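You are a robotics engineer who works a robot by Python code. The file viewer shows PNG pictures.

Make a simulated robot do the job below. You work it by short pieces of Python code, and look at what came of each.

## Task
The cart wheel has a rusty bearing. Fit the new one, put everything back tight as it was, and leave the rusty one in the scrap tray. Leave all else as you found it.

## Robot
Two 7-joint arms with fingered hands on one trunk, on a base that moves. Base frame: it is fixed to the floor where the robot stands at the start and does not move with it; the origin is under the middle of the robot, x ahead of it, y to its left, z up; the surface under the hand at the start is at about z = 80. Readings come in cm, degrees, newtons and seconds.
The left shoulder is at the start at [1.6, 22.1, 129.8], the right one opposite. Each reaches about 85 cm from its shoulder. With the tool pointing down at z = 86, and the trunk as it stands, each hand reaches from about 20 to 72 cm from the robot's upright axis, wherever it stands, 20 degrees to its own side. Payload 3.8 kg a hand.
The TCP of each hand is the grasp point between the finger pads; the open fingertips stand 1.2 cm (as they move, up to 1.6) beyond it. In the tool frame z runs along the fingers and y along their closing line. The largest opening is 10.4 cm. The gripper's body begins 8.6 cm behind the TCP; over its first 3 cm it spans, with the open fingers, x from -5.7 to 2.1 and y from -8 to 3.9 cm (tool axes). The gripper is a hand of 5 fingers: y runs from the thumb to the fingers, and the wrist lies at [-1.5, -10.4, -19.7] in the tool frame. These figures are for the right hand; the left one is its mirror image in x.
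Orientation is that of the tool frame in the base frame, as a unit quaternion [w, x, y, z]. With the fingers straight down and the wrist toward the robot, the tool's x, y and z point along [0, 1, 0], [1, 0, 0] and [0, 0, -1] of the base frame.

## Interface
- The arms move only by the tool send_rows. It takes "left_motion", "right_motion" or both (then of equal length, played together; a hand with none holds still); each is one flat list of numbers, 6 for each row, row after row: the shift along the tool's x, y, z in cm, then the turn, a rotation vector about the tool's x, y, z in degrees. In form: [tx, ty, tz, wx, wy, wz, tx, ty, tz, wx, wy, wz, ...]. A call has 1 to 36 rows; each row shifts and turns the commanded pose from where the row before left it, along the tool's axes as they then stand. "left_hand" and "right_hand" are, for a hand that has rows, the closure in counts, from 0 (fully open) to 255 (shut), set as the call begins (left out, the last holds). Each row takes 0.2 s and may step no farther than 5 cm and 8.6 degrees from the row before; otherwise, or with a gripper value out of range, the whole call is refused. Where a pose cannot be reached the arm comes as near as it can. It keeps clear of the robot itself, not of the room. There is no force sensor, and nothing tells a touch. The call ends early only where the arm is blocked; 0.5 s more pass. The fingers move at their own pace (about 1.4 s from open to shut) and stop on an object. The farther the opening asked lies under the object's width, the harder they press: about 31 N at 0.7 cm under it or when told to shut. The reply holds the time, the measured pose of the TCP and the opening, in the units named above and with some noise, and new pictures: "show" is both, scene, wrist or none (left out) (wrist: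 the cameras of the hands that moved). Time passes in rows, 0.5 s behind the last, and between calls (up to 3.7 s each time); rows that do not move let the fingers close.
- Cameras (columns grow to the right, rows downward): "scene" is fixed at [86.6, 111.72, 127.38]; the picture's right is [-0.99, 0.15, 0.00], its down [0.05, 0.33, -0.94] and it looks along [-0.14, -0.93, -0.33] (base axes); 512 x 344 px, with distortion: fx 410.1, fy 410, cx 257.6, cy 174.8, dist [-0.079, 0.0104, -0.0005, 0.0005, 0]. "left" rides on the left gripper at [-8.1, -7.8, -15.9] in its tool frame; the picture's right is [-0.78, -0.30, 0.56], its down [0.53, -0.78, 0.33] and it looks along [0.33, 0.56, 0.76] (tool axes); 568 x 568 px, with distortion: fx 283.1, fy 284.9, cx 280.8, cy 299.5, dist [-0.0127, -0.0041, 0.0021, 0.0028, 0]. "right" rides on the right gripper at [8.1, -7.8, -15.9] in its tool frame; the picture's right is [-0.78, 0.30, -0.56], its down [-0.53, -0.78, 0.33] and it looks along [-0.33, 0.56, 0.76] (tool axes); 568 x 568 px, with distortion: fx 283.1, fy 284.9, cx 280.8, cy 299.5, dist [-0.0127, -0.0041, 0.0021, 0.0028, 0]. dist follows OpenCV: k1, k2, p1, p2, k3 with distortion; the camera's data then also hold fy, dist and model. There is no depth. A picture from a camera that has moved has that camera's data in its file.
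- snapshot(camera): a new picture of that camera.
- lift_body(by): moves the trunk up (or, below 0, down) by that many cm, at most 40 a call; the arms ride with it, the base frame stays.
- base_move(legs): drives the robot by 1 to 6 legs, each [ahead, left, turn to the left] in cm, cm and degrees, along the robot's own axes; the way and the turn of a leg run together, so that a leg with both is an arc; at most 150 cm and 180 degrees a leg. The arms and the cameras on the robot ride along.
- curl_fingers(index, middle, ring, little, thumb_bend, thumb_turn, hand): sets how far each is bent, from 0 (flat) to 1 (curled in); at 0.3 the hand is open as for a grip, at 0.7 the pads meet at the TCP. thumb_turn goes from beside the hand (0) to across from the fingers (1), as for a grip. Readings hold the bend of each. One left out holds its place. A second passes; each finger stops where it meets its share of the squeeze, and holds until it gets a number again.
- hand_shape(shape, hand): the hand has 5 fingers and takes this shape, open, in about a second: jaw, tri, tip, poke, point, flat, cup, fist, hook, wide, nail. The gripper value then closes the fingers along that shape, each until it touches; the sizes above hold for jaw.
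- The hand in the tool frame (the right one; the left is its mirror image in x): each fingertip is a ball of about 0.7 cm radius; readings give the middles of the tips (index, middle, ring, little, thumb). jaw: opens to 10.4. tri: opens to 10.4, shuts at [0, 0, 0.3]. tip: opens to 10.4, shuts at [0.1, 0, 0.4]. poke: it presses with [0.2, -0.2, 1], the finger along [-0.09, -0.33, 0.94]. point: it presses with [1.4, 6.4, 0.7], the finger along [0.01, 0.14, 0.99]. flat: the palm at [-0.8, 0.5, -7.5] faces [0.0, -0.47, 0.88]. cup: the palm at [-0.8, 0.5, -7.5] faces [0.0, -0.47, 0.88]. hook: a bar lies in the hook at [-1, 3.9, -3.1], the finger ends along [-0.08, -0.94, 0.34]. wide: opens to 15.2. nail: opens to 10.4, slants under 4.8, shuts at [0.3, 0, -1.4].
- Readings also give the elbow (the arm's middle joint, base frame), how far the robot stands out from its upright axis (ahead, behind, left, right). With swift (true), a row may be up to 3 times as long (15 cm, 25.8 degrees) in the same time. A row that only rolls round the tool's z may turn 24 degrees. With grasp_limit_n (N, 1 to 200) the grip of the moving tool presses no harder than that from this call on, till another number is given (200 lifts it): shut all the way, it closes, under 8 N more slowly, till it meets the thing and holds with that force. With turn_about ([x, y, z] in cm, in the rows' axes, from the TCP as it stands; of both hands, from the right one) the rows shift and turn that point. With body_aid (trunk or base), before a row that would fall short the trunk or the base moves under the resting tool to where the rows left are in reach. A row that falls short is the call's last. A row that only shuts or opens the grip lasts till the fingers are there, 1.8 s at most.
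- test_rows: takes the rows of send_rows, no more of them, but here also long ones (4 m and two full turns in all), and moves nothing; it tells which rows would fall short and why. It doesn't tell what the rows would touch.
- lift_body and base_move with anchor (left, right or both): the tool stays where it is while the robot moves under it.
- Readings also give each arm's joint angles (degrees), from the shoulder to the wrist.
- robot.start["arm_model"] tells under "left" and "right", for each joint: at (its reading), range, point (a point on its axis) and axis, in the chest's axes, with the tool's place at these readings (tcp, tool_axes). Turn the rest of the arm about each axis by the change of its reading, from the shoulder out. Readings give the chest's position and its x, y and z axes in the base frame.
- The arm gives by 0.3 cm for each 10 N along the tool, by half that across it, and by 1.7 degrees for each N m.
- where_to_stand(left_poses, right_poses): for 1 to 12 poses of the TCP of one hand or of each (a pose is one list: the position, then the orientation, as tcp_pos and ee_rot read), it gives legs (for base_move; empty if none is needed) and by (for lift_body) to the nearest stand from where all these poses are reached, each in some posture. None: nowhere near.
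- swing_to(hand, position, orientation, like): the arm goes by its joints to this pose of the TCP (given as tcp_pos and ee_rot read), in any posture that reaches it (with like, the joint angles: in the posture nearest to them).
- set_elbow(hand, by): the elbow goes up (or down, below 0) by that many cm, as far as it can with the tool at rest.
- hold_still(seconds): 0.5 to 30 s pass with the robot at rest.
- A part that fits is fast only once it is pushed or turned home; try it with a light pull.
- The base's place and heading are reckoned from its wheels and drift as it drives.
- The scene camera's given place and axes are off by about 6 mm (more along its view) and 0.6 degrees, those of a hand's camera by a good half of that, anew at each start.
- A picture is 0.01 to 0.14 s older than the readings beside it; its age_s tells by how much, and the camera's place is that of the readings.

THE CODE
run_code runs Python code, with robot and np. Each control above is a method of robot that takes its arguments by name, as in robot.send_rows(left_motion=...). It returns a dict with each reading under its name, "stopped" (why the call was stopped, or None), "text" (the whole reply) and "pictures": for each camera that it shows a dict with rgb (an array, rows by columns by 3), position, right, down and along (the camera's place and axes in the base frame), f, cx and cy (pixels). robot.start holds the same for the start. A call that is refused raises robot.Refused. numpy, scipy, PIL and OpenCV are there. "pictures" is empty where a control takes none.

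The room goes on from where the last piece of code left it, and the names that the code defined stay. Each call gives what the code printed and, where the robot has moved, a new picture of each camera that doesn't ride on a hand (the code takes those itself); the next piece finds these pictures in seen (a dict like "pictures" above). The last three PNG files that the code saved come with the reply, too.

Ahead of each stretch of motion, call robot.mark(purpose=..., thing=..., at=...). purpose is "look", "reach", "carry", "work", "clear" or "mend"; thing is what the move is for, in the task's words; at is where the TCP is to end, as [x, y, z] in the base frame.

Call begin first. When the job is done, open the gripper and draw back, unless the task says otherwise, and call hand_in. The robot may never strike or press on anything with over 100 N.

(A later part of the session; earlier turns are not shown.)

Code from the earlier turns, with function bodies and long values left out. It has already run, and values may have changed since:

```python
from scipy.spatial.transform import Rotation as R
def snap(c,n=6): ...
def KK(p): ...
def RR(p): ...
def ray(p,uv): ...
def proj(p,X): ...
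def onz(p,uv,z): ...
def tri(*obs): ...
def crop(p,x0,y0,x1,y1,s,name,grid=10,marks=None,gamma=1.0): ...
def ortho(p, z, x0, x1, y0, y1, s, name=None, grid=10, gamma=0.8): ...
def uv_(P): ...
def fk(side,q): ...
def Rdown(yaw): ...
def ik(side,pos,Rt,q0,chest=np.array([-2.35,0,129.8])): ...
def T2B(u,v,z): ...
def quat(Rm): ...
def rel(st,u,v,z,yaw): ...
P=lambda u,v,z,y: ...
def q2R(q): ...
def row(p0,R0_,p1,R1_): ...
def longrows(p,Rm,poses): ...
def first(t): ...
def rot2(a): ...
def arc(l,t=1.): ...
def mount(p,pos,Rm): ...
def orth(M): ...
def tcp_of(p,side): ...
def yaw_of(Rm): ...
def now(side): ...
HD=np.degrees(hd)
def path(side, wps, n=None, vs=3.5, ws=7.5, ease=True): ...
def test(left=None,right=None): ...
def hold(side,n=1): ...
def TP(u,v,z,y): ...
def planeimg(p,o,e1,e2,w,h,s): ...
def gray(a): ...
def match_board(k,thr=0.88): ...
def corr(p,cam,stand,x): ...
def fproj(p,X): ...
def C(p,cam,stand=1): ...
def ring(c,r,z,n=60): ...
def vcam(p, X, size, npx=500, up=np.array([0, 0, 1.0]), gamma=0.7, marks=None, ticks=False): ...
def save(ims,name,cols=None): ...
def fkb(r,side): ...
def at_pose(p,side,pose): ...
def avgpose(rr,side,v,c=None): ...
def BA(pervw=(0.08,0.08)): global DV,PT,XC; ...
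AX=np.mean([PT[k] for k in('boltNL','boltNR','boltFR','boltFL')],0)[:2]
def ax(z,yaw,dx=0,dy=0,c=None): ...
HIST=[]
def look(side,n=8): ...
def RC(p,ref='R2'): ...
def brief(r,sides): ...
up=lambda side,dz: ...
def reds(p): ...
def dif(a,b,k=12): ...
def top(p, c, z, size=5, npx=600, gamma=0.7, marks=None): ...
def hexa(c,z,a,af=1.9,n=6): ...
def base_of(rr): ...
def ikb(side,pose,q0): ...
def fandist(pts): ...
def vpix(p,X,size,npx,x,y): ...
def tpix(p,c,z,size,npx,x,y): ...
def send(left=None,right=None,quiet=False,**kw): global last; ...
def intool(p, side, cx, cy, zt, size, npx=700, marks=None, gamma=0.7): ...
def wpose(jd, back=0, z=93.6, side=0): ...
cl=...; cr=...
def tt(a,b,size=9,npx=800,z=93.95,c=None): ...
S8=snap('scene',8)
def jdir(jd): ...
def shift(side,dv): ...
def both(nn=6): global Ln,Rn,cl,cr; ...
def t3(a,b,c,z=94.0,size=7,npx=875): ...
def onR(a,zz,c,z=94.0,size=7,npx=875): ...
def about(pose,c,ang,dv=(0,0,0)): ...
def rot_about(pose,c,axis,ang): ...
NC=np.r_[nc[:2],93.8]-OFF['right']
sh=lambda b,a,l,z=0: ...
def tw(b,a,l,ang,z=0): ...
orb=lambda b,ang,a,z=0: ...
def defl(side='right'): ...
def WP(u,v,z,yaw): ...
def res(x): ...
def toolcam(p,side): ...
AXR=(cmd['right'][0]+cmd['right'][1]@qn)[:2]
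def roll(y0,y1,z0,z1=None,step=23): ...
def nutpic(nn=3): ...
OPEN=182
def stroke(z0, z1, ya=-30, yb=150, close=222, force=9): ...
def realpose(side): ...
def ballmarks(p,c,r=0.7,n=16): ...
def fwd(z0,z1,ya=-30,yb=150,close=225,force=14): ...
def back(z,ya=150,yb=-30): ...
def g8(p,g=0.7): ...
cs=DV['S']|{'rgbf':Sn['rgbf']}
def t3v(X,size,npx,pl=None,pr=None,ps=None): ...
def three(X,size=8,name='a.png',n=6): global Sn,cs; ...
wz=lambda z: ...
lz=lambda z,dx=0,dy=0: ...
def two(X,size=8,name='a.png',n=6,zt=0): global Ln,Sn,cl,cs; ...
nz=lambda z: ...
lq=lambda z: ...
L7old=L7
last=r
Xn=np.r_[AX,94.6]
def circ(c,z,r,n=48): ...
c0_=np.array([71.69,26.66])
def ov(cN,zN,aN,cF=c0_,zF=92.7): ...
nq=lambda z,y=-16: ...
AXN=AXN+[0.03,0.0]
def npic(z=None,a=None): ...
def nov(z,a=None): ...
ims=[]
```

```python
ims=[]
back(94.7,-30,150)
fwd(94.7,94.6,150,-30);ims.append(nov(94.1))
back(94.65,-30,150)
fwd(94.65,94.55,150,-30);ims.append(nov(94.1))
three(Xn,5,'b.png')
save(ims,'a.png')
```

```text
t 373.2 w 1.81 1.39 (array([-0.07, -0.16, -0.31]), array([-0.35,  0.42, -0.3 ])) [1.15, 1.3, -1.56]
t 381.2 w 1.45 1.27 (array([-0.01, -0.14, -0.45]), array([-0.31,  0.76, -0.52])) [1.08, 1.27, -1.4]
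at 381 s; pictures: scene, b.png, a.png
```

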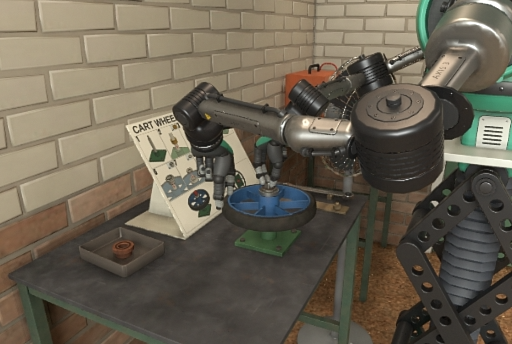

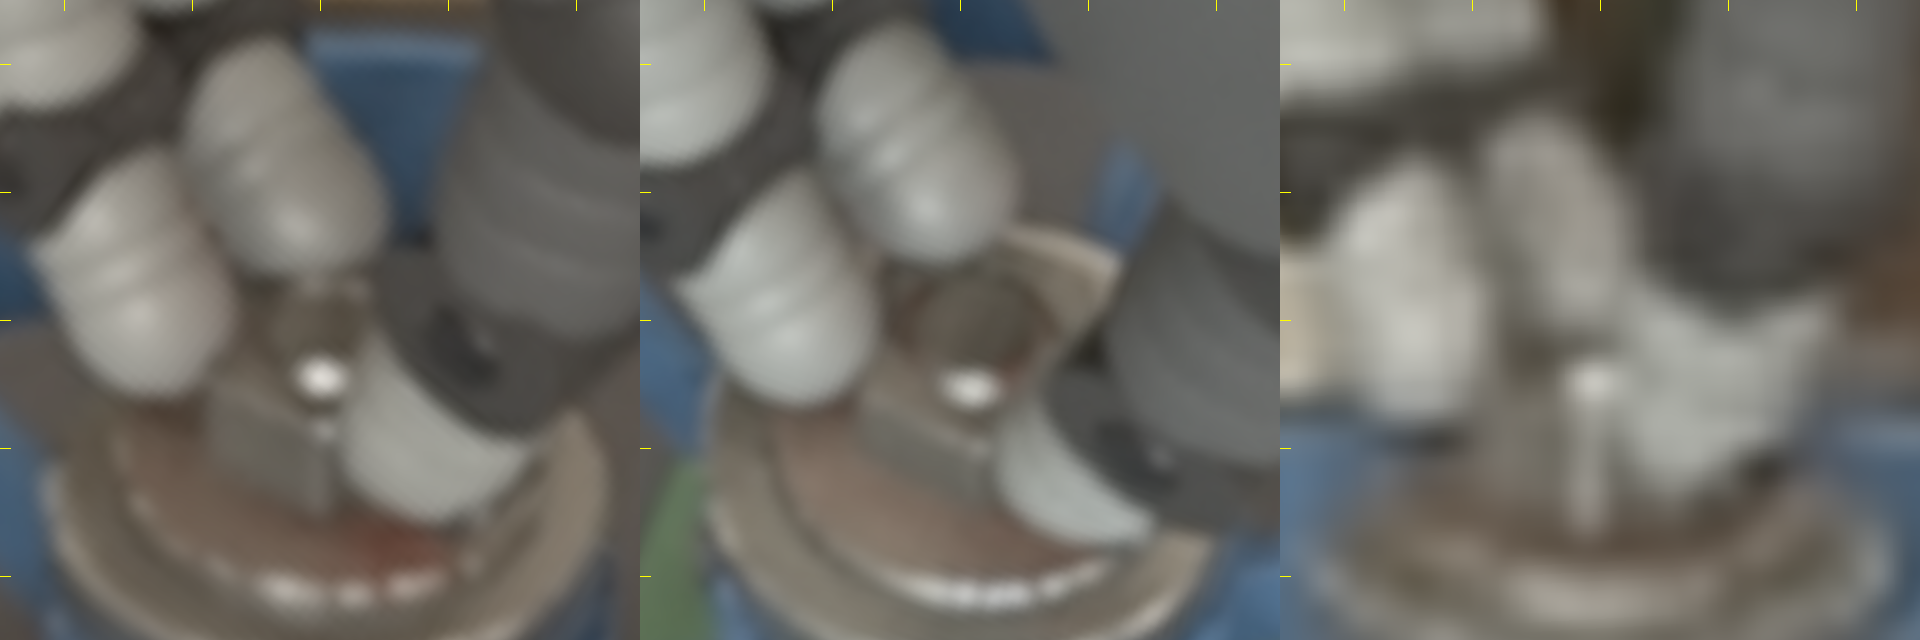

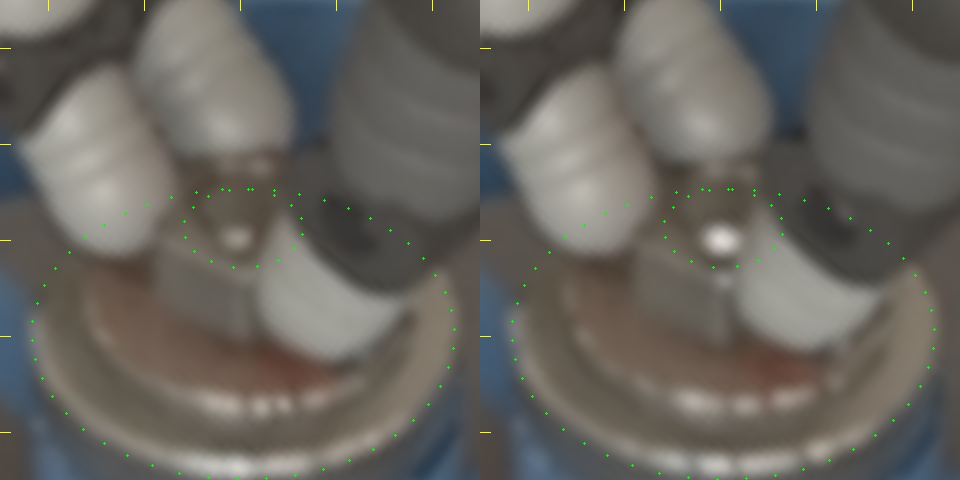

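```python
ims=[]
back(94.5,-30,150);ims.append(nov(94.1));print(defl())
send(right=hold('right'),right_hand=225,grasp_limit_n=14,quiet=True);print(last['right_grip_width'],defl())
send(right=roll(150,60,94.5,94.5),quiet=True);print(last['right_grip_width'],defl());ims.append(nov(94.1))
both(4);ims.append(intool(cr,'right',0.2,0,0.5,5,480))
send(right=roll(60,-30,94.5,94.48),quiet=True);print(last['right_grip_width'],defl());ims.append(nov(94.1))
three(Xn,5,'b.png');ims.append(intool(cr,'right',0.2,0,0.5,5,480))
save(ims,'a.png',3)
```

```text
(array([ 0.29,  0.26, -0.26]), array([-0.16, -0.21, -0.32]))
1.58 (array([ 0.24,  0.  , -0.23]), array([ 0.14, -0.06, -0.16]))
1.64 (array([ 0.27, -0.16, -0.24]), array([-0.04,  0.21, -0.41]))
1.61 (array([ 0.02, -0.15, -0.31]), array([-0.26,  0.17,  0.18]))
at 390 s; pictures: scene, b.png, a.png
```

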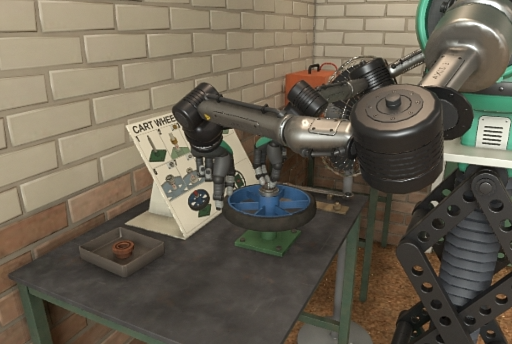

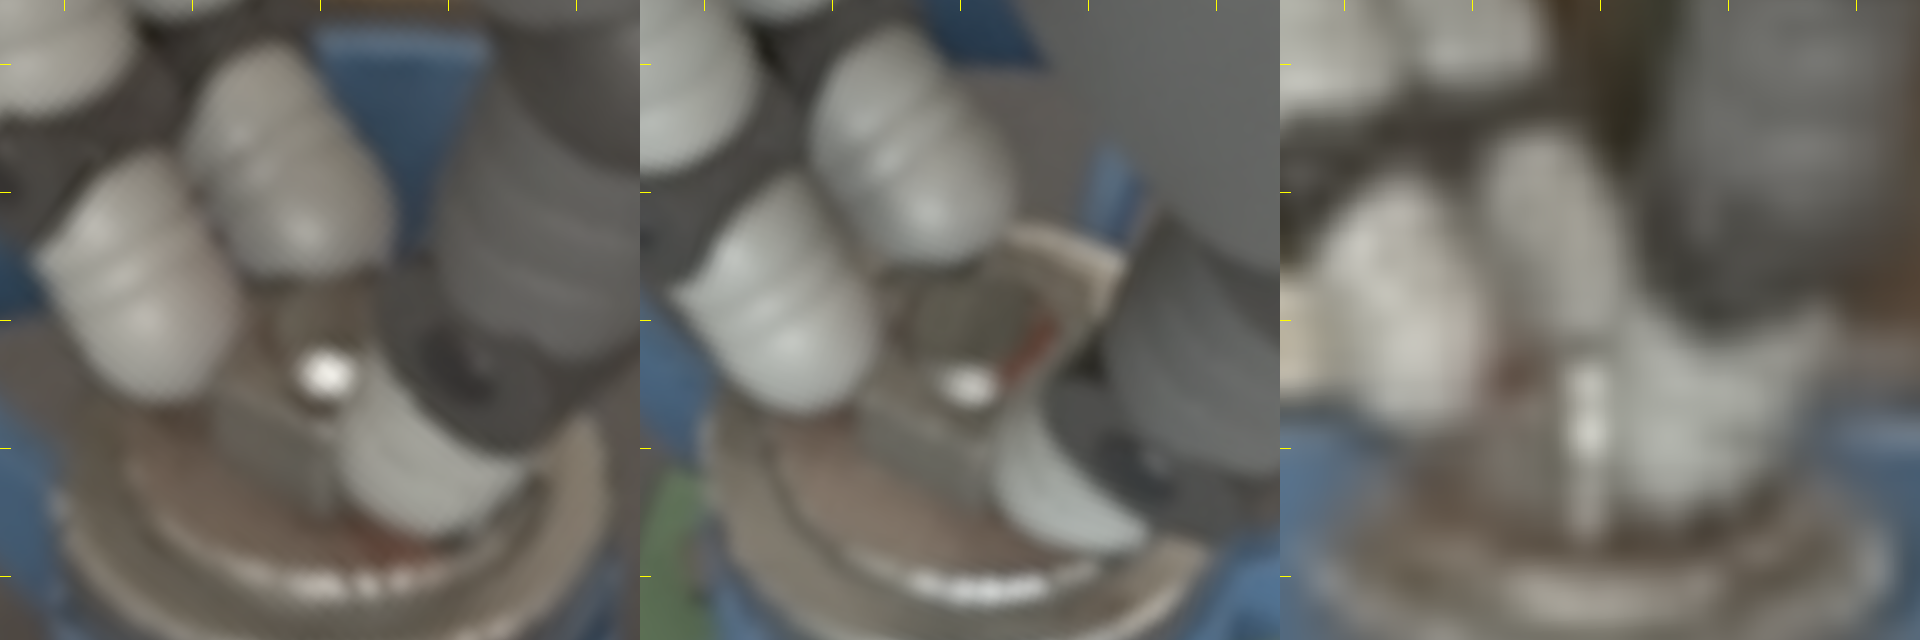

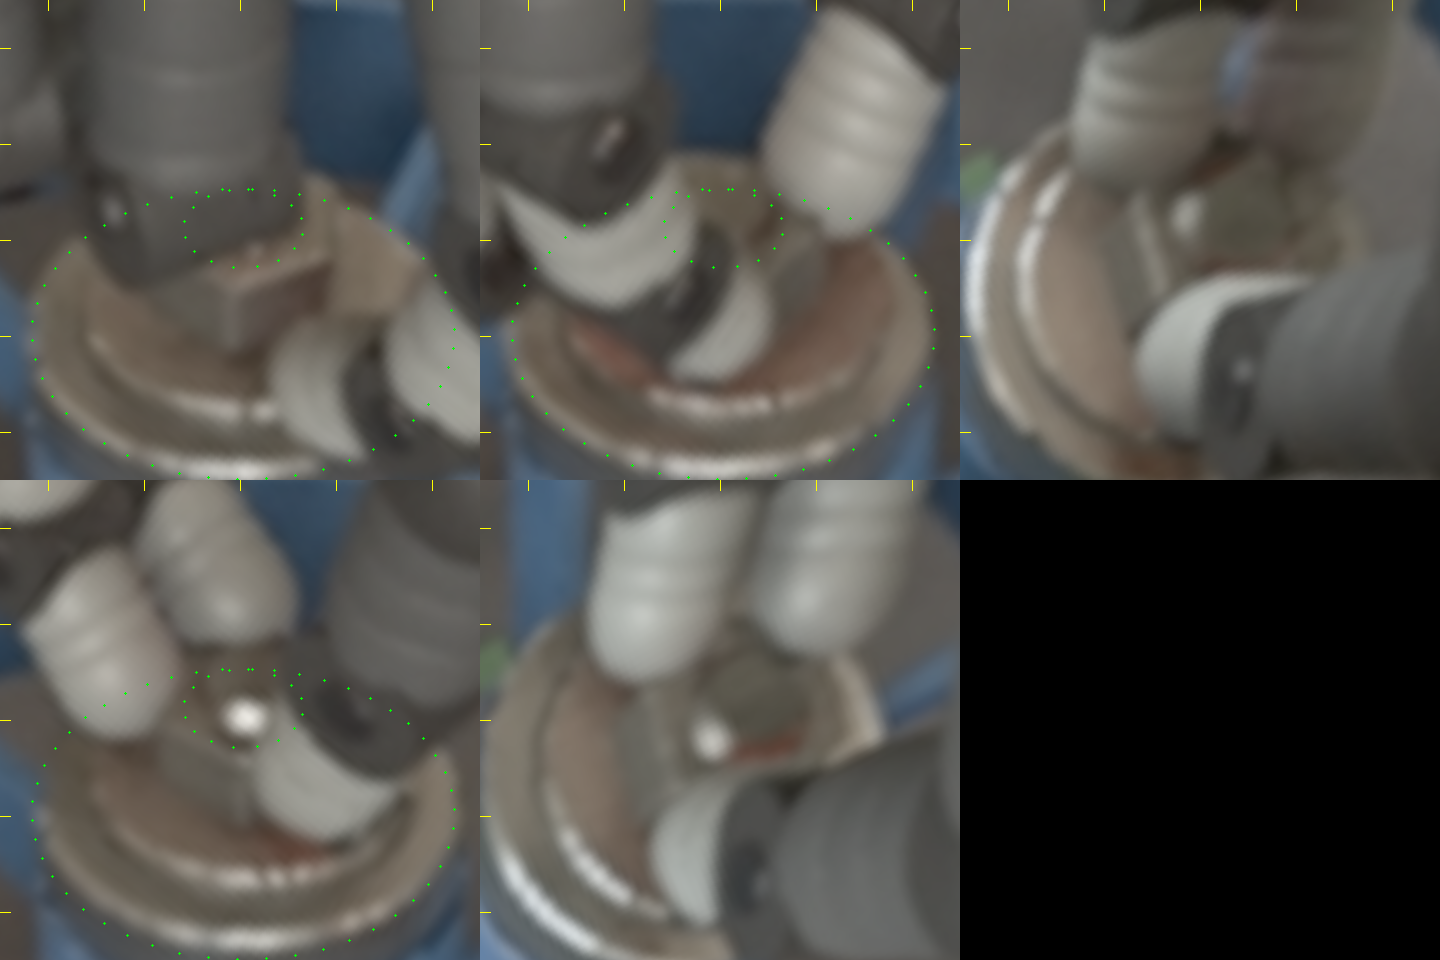

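```python
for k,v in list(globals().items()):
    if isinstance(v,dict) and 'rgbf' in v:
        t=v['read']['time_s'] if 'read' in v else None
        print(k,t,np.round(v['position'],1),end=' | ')
print()
print([(i,s[0],q['read']['time_s']) for i,(s,q) in enumerate(HIST)])
```

```text
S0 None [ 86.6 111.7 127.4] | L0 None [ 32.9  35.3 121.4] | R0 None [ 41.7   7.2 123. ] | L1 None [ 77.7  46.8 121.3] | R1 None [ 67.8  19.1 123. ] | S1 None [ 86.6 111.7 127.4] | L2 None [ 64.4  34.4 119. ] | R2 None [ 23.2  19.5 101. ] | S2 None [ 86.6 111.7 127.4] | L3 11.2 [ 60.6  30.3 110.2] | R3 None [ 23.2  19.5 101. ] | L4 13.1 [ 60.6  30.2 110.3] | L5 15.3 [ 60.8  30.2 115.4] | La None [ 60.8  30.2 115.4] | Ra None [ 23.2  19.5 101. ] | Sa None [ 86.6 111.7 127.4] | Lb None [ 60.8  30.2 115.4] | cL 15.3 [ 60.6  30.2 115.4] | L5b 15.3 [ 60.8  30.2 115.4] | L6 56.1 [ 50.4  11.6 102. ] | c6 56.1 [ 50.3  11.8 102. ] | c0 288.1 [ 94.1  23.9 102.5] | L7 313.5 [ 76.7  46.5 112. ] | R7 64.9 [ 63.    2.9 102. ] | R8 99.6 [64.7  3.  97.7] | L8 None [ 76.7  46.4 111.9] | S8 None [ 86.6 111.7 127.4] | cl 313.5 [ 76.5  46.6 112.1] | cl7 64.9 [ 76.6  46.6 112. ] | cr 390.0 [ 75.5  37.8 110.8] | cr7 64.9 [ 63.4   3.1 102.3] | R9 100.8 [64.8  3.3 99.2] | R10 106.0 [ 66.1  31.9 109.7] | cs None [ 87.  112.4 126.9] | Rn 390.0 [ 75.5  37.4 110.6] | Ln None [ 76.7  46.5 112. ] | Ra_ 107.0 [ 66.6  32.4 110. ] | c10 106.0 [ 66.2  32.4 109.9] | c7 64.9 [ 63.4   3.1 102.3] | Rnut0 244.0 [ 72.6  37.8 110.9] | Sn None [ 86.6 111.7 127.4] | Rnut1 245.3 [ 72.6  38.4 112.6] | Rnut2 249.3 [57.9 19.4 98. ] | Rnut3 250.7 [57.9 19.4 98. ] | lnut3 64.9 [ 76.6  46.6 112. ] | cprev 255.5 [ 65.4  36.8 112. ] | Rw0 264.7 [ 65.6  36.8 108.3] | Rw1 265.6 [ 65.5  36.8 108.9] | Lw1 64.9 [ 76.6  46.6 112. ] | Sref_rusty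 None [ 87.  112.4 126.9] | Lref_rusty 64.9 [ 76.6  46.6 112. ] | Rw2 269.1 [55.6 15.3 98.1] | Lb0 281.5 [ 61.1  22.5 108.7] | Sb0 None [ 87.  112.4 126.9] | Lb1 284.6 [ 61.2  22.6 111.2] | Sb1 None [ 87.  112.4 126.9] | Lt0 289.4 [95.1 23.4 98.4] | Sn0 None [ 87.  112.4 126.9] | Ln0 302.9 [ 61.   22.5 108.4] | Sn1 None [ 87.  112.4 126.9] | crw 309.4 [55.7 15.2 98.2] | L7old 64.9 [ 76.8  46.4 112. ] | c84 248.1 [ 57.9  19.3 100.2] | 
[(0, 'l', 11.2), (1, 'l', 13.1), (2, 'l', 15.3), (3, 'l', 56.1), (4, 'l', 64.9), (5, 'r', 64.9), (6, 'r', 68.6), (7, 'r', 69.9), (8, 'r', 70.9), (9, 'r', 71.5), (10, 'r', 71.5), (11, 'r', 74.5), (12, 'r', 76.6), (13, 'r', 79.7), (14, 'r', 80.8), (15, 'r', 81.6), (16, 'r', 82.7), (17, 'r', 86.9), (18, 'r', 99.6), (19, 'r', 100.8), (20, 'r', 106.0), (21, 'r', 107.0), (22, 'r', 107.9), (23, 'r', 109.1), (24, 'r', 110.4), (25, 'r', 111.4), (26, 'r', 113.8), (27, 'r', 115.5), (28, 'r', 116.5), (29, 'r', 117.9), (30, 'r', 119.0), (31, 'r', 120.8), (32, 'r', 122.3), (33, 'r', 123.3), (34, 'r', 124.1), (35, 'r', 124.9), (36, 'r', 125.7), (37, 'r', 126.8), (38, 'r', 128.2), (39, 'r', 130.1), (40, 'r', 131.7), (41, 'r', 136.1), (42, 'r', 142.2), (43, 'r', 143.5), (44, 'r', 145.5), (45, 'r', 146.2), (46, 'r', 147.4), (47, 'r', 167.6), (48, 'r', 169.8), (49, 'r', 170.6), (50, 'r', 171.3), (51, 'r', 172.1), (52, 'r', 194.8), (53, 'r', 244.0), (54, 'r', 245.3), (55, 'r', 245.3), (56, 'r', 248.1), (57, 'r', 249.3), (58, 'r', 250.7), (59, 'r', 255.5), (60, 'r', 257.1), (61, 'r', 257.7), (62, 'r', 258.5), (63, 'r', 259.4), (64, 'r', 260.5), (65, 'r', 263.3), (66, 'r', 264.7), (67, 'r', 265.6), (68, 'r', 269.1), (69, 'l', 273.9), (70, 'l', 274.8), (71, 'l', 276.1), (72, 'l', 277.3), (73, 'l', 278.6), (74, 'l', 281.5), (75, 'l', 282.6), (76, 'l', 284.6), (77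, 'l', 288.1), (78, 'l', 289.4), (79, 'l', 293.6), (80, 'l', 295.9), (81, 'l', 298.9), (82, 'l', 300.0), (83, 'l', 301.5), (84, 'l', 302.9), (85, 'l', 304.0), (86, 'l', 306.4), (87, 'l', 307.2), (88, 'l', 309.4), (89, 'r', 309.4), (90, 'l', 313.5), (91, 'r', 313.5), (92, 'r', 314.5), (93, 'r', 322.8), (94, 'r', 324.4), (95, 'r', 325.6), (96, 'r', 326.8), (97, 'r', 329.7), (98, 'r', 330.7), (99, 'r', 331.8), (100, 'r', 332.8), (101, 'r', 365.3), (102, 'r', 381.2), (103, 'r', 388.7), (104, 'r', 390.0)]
at 390 s; pictures: none, as the robot has not moved
```

```python
Xt=np.r_[AX,93.7]
old=C(L7old,'left');
m=np.vstack([circ(c0_,92.7,2.27),hexa(c0_,94.1,3.5),hexa(c0_,93.1,3.5)])
save([vcam(old,Xt,5,640,ticks=True,gamma=0.6),vcam(cl,Xt,5,640,ticks=True,gamma=0.6),vcam(old,Xt,5,640,ticks=True,marks=m),
      vcam(DV['S']|{'rgbf':S8['rgbf']},Xt,5,640,ticks=True),vcam(cs,Xt,5,640,ticks=True),vcam(cl,Xt,5,640,ticks=True,marks=np.vstack([circ(c0_,92.7,2.27),hexa(c0_,94.1,-5),hexa(c0_,93.1,-5)]))],'a.png',3)
```

```text
at 390 s; pictures: a.png
```

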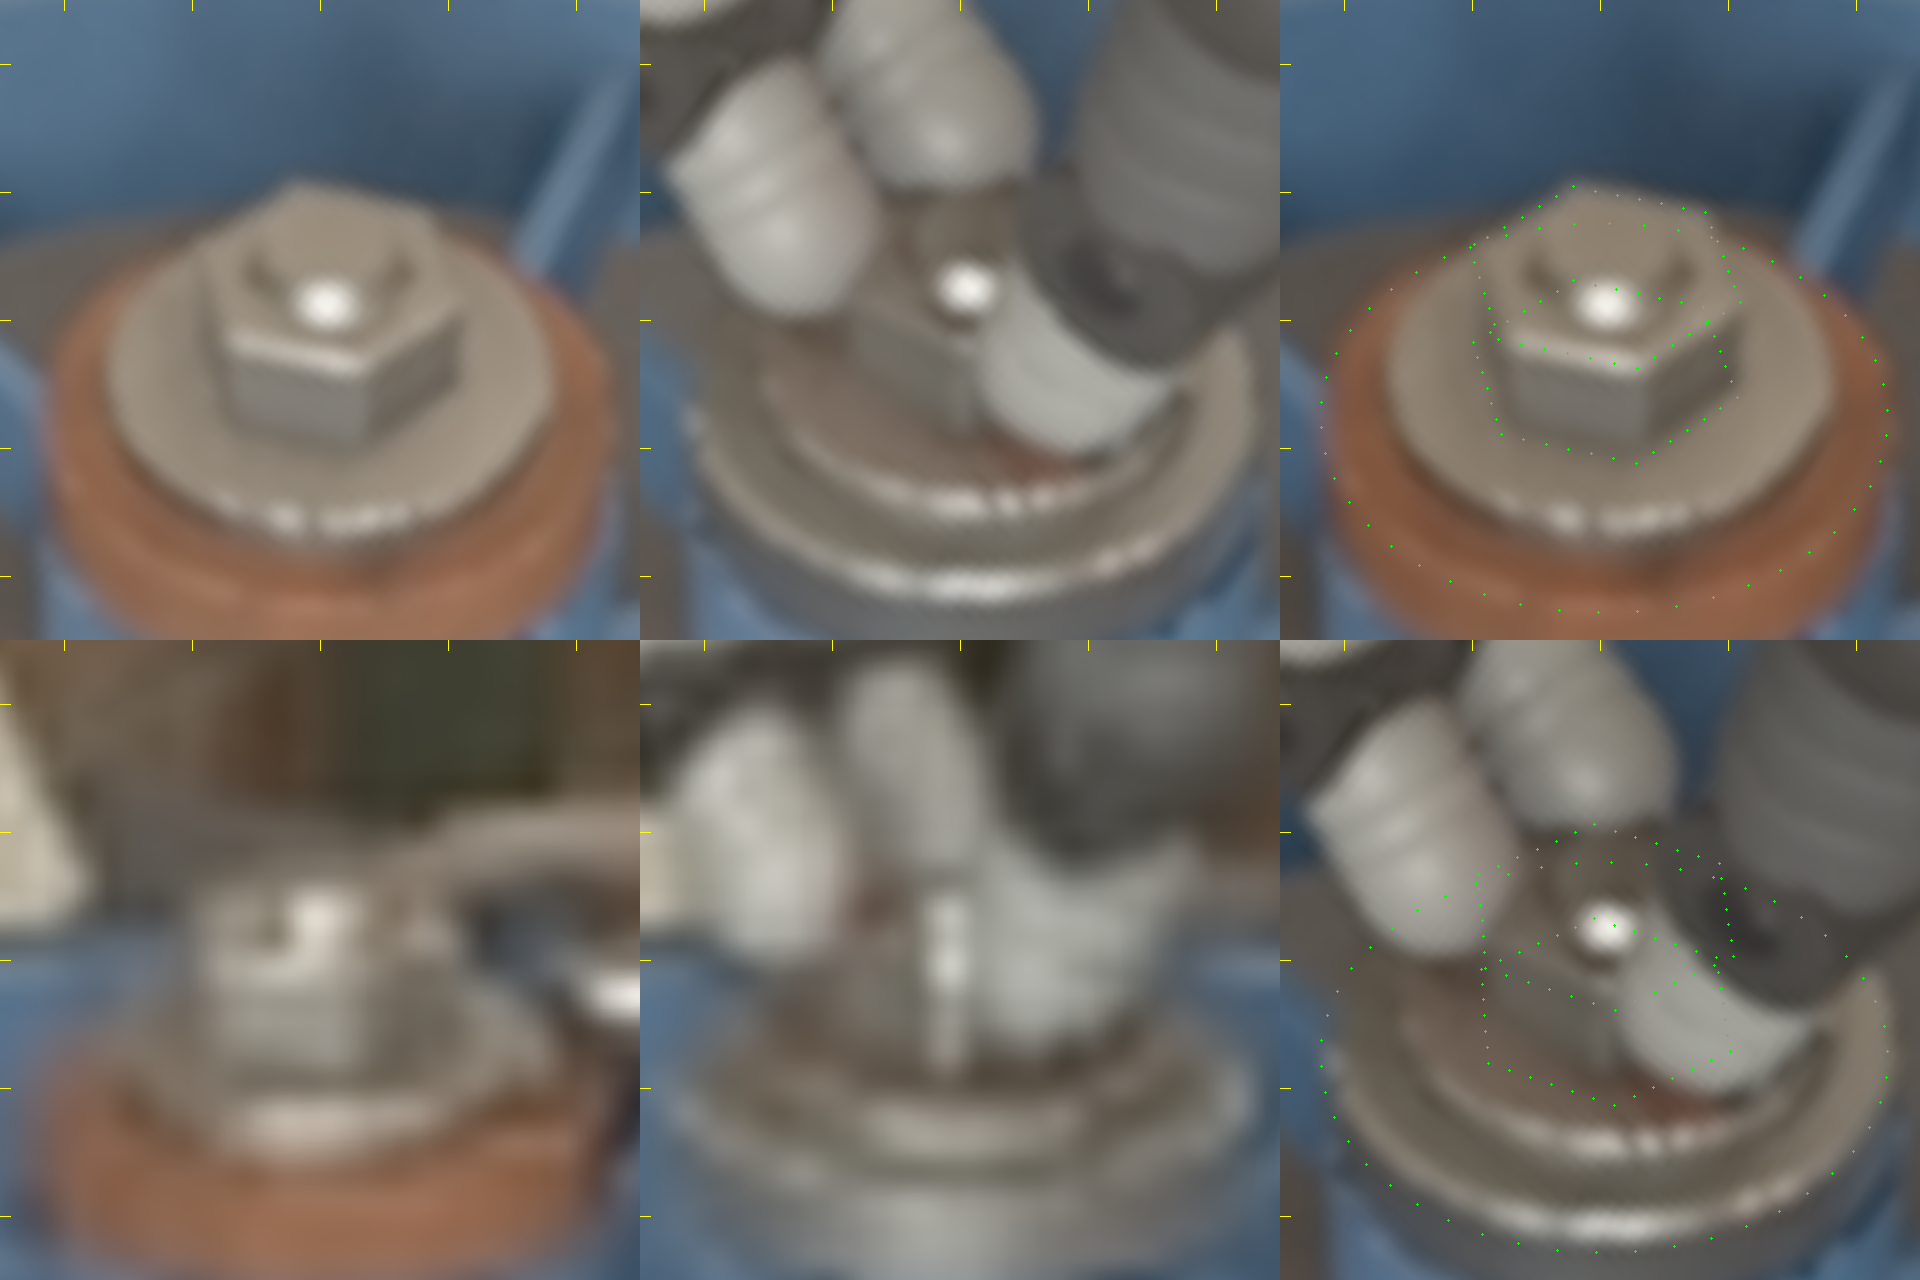

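```python
ims=[]
def ih(): both(4);return intool(cr,'right',0.2,0,0.6,5,480,gamma=0.6)
back(94.45,-30,150);ims.append(ih())
send(right=hold('right'),right_hand=225,grasp_limit_n=14,quiet=True);print(last['right_grip_width'],defl());ims.append(ih())
send(right=roll(150,60,94.45,94.45),quiet=True);print(last['right_grip_width'],defl());ims.append(ih())
save(ims,'a.png',3)
```

```text
1.46 (array([ 0.19,  0.  , -0.21]), array([ 0.17,  0.08, -0.16]))
1.32 (array([ 0.25, -0.15, -0.22]), array([ 0.11,  0.04, -0.17]))
at 397 s; pictures: scene, a.png
```

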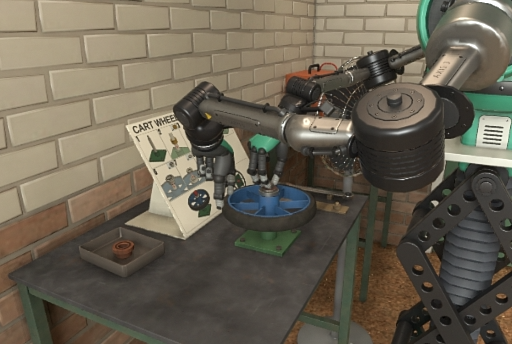

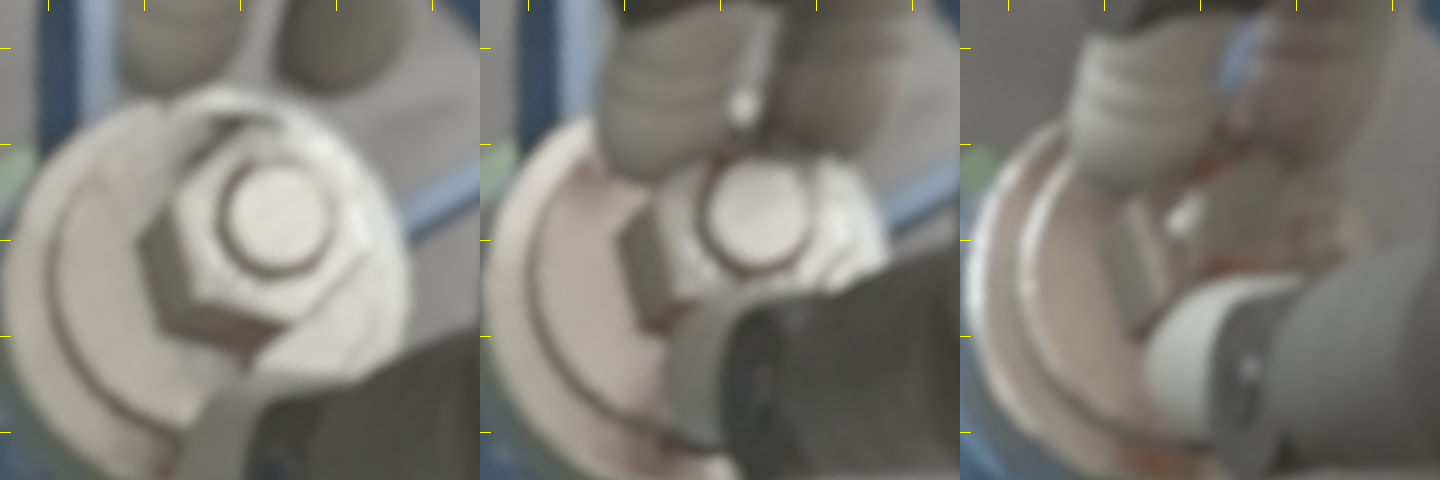

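```python
ims=[ims[-1]]
send(right=roll(60,20,94.45,94.45),quiet=True);print(last['right_grip_width'],defl());ims.append(ih())
save(ims,'a.png',3)
```

```text
1.48 (array([ 0.11, -0.24, -0.31]), array([-0.23,  0.14,  0.02]))
at 398 s; pictures: scene, a.png
```

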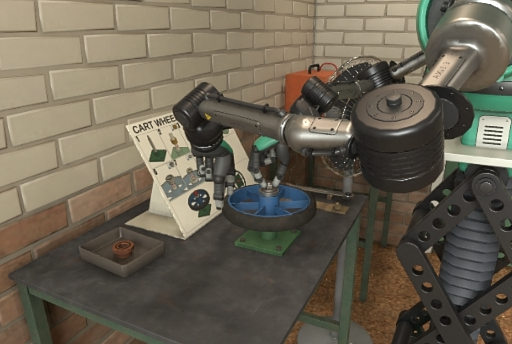

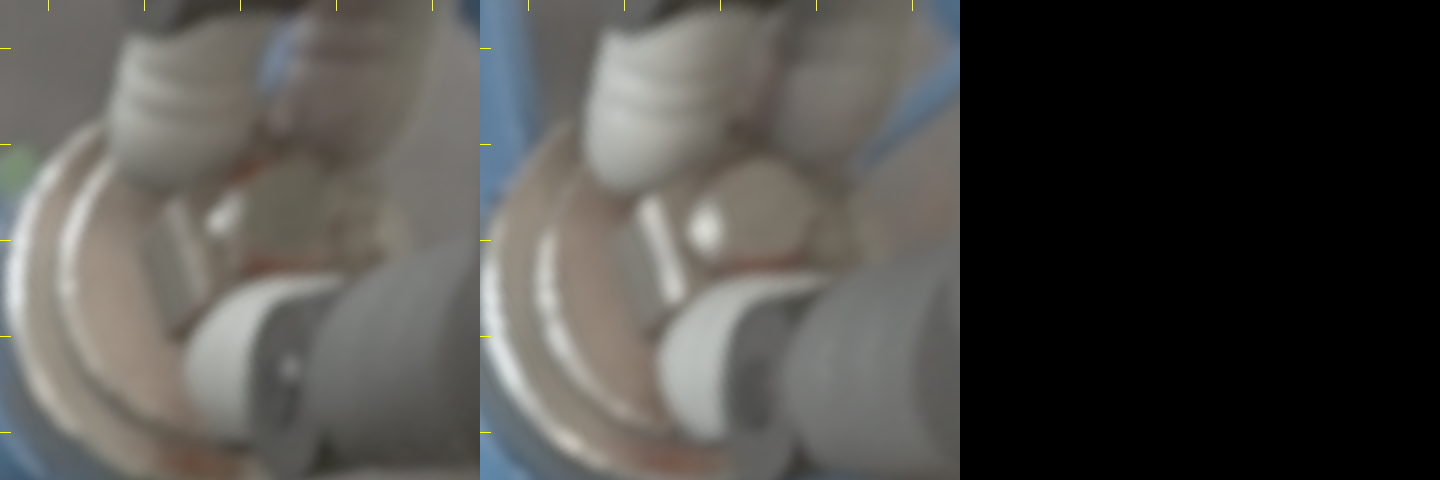

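```python
ims=[ims[-1]]
send(right=roll(20,-25,94.45,94.45),quiet=True);print(last['right_grip_width'],defl());ims.append(ih())
ims.append(vcam(cl,Xt,5,480,gamma=0.6))
save(ims,'a.png',3)
```

```text
1.37 (array([ 0.04, -0.23, -0.3 ]), array([ 0.07,  0.02, -0.12]))
at 399 s; pictures: scene, a.png
```

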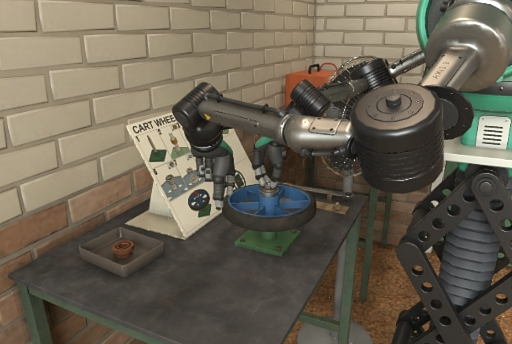

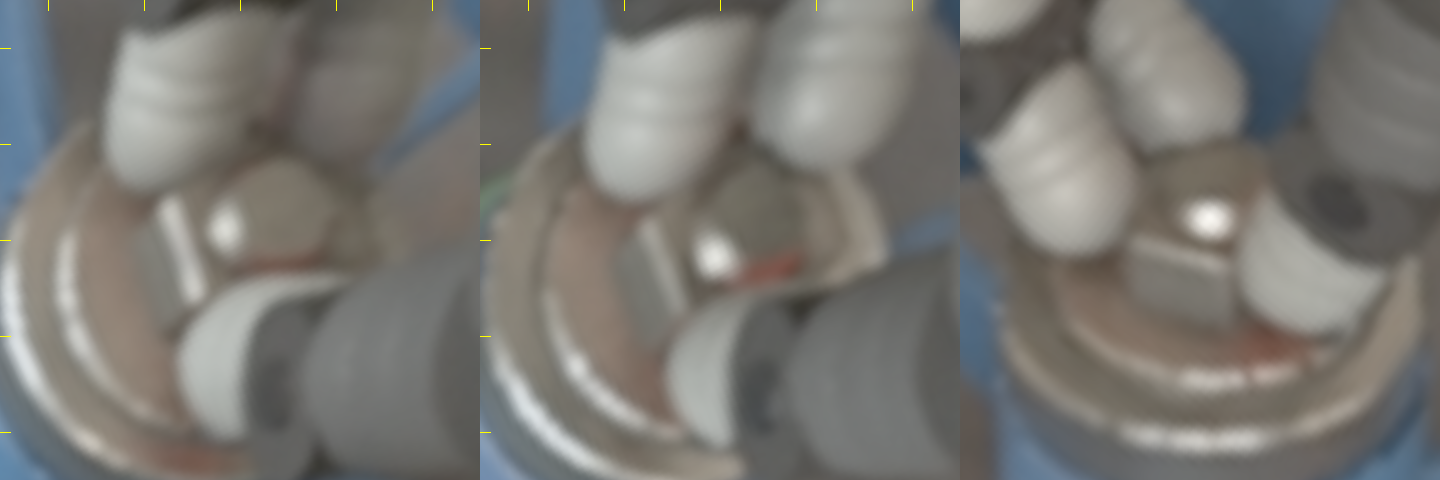

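```python
ims=[]
back(94.45,-25,150);ims.append(ih())
send(right=hold('right'),right_hand=225,grasp_limit_n=14,quiet=True);print(last['right_grip_width'],defl());ims.append(ih())
send(right=roll(150,105,94.45,94.45),quiet=True);print(last['right_grip_width'],defl());ims.append(ih())
save(ims,'a.png',3)
```

```text
1.48 (array([ 0.16,  0.13, -0.6 ]), array([ 0.16, -0.11, -0.24]))
1.37 (array([ 0.22,  0.06, -0.61]), array([ 0.06,  0.03, -0.33]))
at 406 s; pictures: scene, a.png
```

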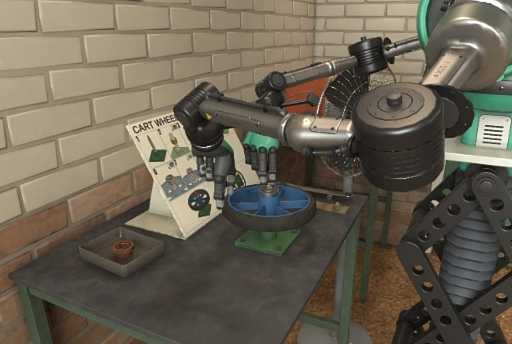

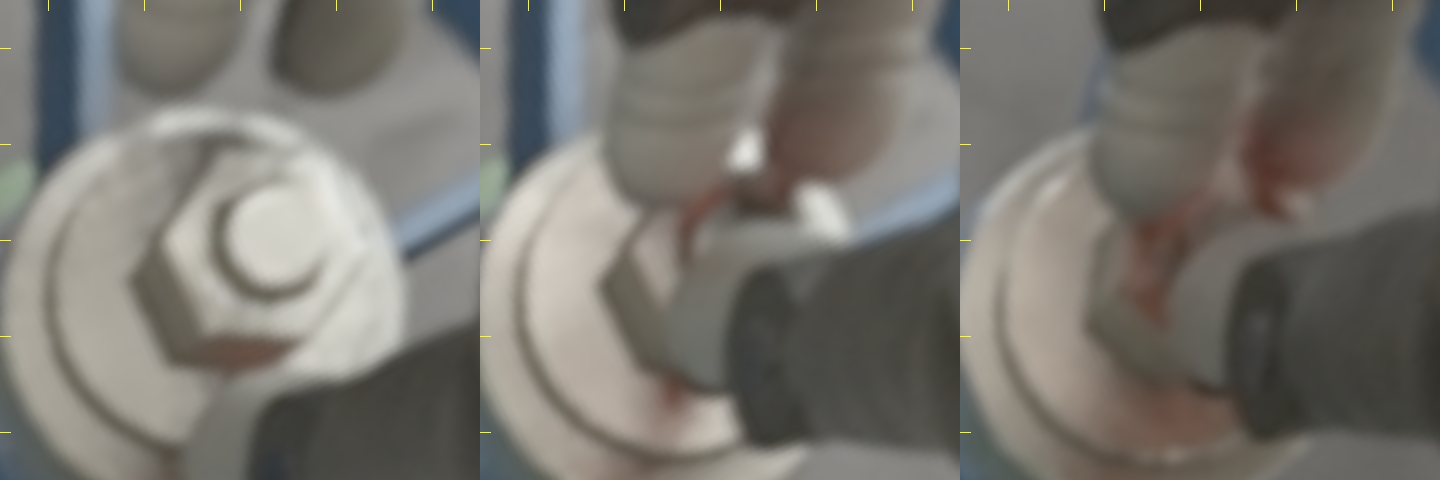

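```python
for s,q in HIST[-8:]:
    r=q['read'];print(r['time_s'],r['chest position'],r['right_tcp_pos'],q['cmd'][0].round(2),r['right_joint angles'])
three(Xt,6)
```

```text
394.3 [28.07, 40.06, 129.6] [71.49, 26.74, 94.77] [71.64 26.67 94.45] [72.7, -18.2, -85.8, 29.8, 108.1, -90.0, -107.4]
395.6 [28.05, 40.04, 129.6] [71.49, 26.69, 94.75] [71.64 26.67 94.45] [72.7, -18.2, -85.8, 29.9, 108.0, -90.0, -107.3]
397.2 [28.04, 40.11, 129.73] [71.45, 26.87, 94.67] [71.64 26.67 94.45] [65.2, 13.3, -87.0, 92.3, 52.7, -52.7, 20.0]
398.1 [28.12, 40.12, 129.7] [71.47, 26.91, 94.71] [71.64 26.67 94.45] [58.3, 6.5, -84.6, 95.4, 23.8, -77.3, 66.1]
399.1 [28.13, 40.15, 129.7] [71.64, 26.83, 94.71] [71.64 26.67 94.45] [60.1, -9.2, -87.0, 79.5, 22.7, -102.9, 104.6]
403.1 [28.05, 39.9, 129.41] [71.43, 26.6, 94.75] [71.64 26.67 94.45] [73.4, -17.3, -87.3, 31.7, 109.9, -89.4, -106.8]
404.7 [27.96, 40.1, 129.43] [71.47, 26.6, 95.05] [71.64 26.67 94.45] [73.6, -17.2, -87.2, 32.0, 109.9, -89.5, -106.3]
405.8 [28.11, 40.01, 129.71] [71.51, 26.84, 95.07] [71.64 26.67 94.45] [73.6, 6.2, -91.6, 71.6, 103.2, -55.4, -52.5]
at 406 s; pictures: a.png
```

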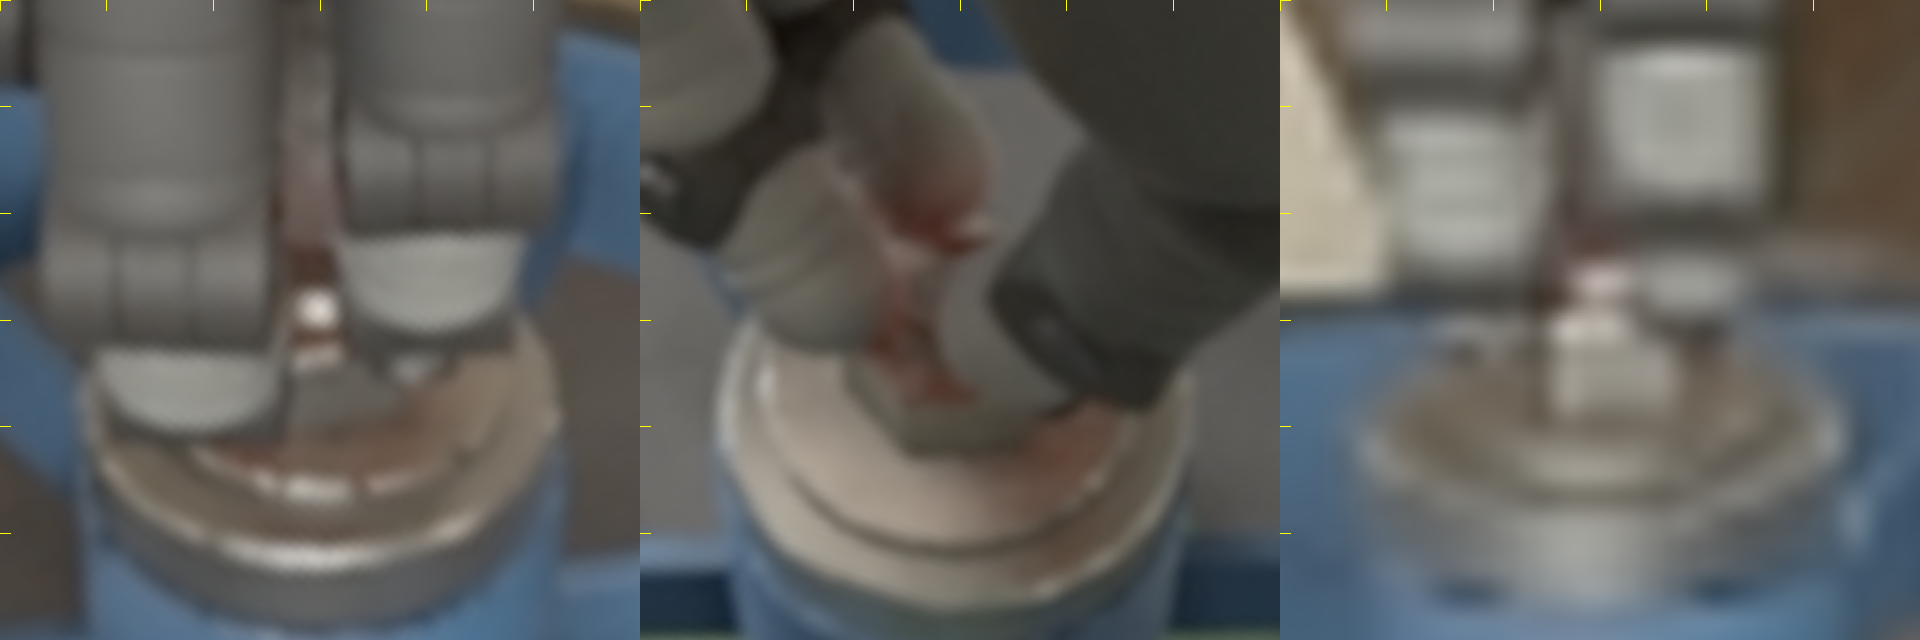

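```python
robot.mark(purpose='mend',thing='nut',at=ax(94.25,105,c=AXR)[0].tolist())
ims=[]
send(right=[ax(94.45,105,c=AXR),ax(94.4,105,c=AXR),ax(94.25,105,c=AXR)],right_hand=OPEN,quiet=True);ims.append(ih());print(defl())
robot.mark(purpose='work',thing='nut',at=ax(94.25,60,c=AXR)[0].tolist())
send(right=hold('right'),right_hand=222,grasp_limit_n=14,quiet=True);print(last['right_grip_width'],defl());ims.append(ih())
send(right=roll(105,65,94.25,94.25),quiet=True);print(last['right_grip_width'],defl());ims.append(ih())
save(ims,'a.png',3)
```

```text
(array([ 0.25,  0.03, -0.35]), array([ 0.05, -0.06, -0.28]))
1.66 (array([ 0.26, -0.18, -0.34]), array([ 0.14, -0.07, -0.22]))
1.54 (array([ 0.29, -0.19, -0.84]), array([-0.42, -0.09, -0.34]))
at 410 s; pictures: scene, a.png
```

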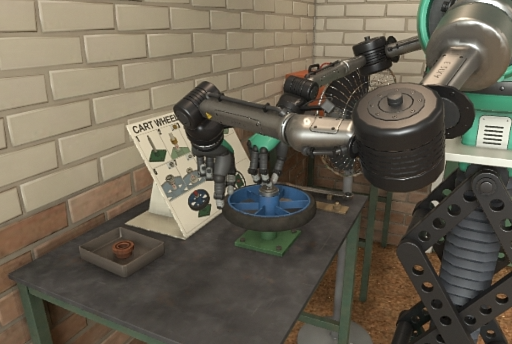

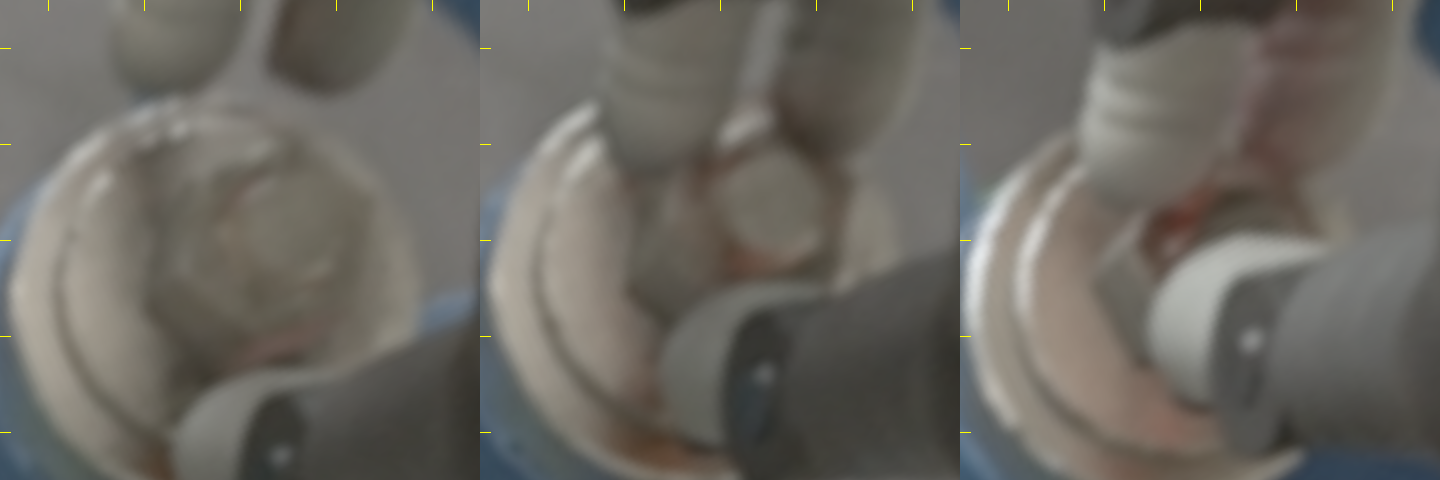

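```python
robot.mark(purpose='clear',thing='nut',at=ax(95,65,c=AXR)[0].tolist())
send(right=[ax(94.9,65,c=AXR)],right_hand=175,quiet=True)
print(NC)
for i in range(5,53):
    s,q=HIST[i];c=q['cmd'];print(i,q['read']['time_s'],np.round(uv_(c[0]),2),round(c[0][2],2),np.round(R.from_matrix(Rdown(HD).T@c[1]).as_euler('ZYX',degrees=True),1),q['read']['right_grip_width'])
```

```text
[71.72648176 26.80658668 93.73      ]
5 64.9 [[13.9  5.3 86. ]] 86.0 [90.  0.  0.] 4.37
6 68.6 [[14.05  5.52 81.3 ]] 81.3 [90.  0.  0.] 0.44
7 69.9 [[14.05  5.52 81.3 ]] 81.3 [90.  0.  0.] 1.27
8 70.9 [[14.05  5.52 81.3 ]] 81.3 [90.  0.  0.] 2.05
9 71.5 [[14.05  5.52 81.3 ]] 81.3 [90.  0.  0.] 2.49
10 71.5 [[14.05  5.52 81.3 ]] 81.3 [90.  0.  0.] 2.49
11 74.5 [[14.05  5.55 81.88]] 81.88 [102.   0.   0.] 1.84
12 76.6 [[14.   6.3 85.5]] 85.5 [85.  0.  0.] 1.49
13 79.7 [[15.8   5.2  81.68]] 81.68 [102.   0.   0.] 1.65
14 80.8 [[15.8  5.2 82.5]] 82.5 [100.   0.   0.] 1.72
15 81.6 [[15.8  5.2 82.5]] 82.5 [100.   0.   0.] 1.35
16 82.7 [[15.8  5.4 83.5]] 83.5 [94.  0.  0.] 1.5
17 86.9 [[15.8   5.55 81.72]] 81.72 [86.  0.  0.] 9.56
18 99.6 [[15.3   6.2  81.72]] 81.72 [90.  0.  0.] 1.6
19 100.8 [[15.3  6.3 83.2]] 83.2 [88.  0.  0.] 1.64
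20 106.0 [[ 8.29 27.52 93.78]] 93.78 [43.9  0.   0. ] 1.63
21 107.0 [[ 8.52 28.41 94.23]] 94.23 [43.9  0.   0. ] 1.63
22 107.9 [[ 8.   27.33 94.33]] 94.33 [43.9  0.   0. ] 1.59
23 109.1 [[ 8.21 28.32 94.87]] 94.87 [40.9  0.   0. ] 1.61
24 110.4 [[ 8.44 29.37 94.87]] 94.87 [40.9  0.   0. ] 1.64
25 111.4 [[ 8.23 28.79 94.87]] 94.87 [40.9  0.   0. ] 1.53
26 113.8 [[ 8.37 29.37 94.78]] 94.78 [40.9  0.5 -1.9] 1.66
27 115.5 [[ 8.12 29.77 94.78]] 94.78 [45.4  0.5 -1.9] 1.55
28 116.5 [[ 8.01 28.99 94.85]] 94.85 [41.8  1.2 -4.3] 1.57
29 117.9 [[ 8.41 29.38 94.85]] 94.85 [40.3  1.2 -4.3] 1.59
30 119.0 [[ 8.72 30.   94.85]] 94.85 [40.3  1.2 -4.3] 1.66
31 120.8 [[ 8.92 29.83 94.85]] 94.85 [38.8  1.2 -4.3] 1.62
32 122.3 [[ 9.45 30.8  94.43]] 94.43 [38.5  1.2 -4.3] 1.62
33 123.3 [[ 9.77 30.58 94.33]] 94.33 [36.   1.2 -4.3] 1.62
34 124.1 [[10.08 30.33 94.33]] 94.33 [33.5  1.2 -4.3] 1.63
35 124.9 [[10.4  30.1  94.33]] 94.33 [31.   1.2 -4.3] 1.61
36 125.7 [[11.41 29.48 94.33]] 94.33 [23.5  1.2 -4.3] 1.61
37 126.8 [[13.63 28.68 94.33]] 94.33 [ 8.5  1.2 -4.3] 1.54
38 128.2 [[16.78 28.54 94.33]] 94.33 [-11.5   1.2  -4.3] 1.62
39 130.1 [[20.46 29.88 94.33]] 94.33 [-36.5   1.2  -4.3] 1.61
40 131.7 [[22.54 28.01 95.13]] 95.13 [-36.5   1.2  -4.3] 1.58
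41 136.1 [[15.35  5.6  83.  ]] 83.0 [88.9  1.2 -4.3] 1.59
42 142.2 [[15.68 37.51 97.5 ]] 97.5 [15.  0.  0.] 3.49
43 143.5 [[15.6  37.36 94.3 ]] 94.3 [15.  0.  0.] 3.36
44 145.5 [[15.6  37.36 94.3 ]] 94.3 [15.  0.  0.] 2.35
45 146.2 [[15.6  37.36 94.3 ]] 94.3 [15.  0.  0.] 2.26
46 147.4 [[15.6  37.36 94.3 ]] 94.3 [-60.   0.   0.] 2.25
47 167.6 [[15.6  37.36 94.42]] 94.42 [30.  0.  0.] 3.18
48 169.8 [[15.6  37.36 94.75]] 94.75 [30.  0.  0.] 1.57
49 170.6 [[15.6  37.36 94.75]] 94.75 [10.  0.  0.] 1.43
50 171.3 [[15.6  37.36 94.75]] 94.75 [-10.   0.   0.] 1.35
51 172.1 [[15.6  37.36 94.75]] 94.75 [-30.   0.   0.] 1.49
52 194.8 [[15.6  37.36 94.88]] 94.88 [30.  0.  0.] 2.92
at 411 s; pictures: scene
```

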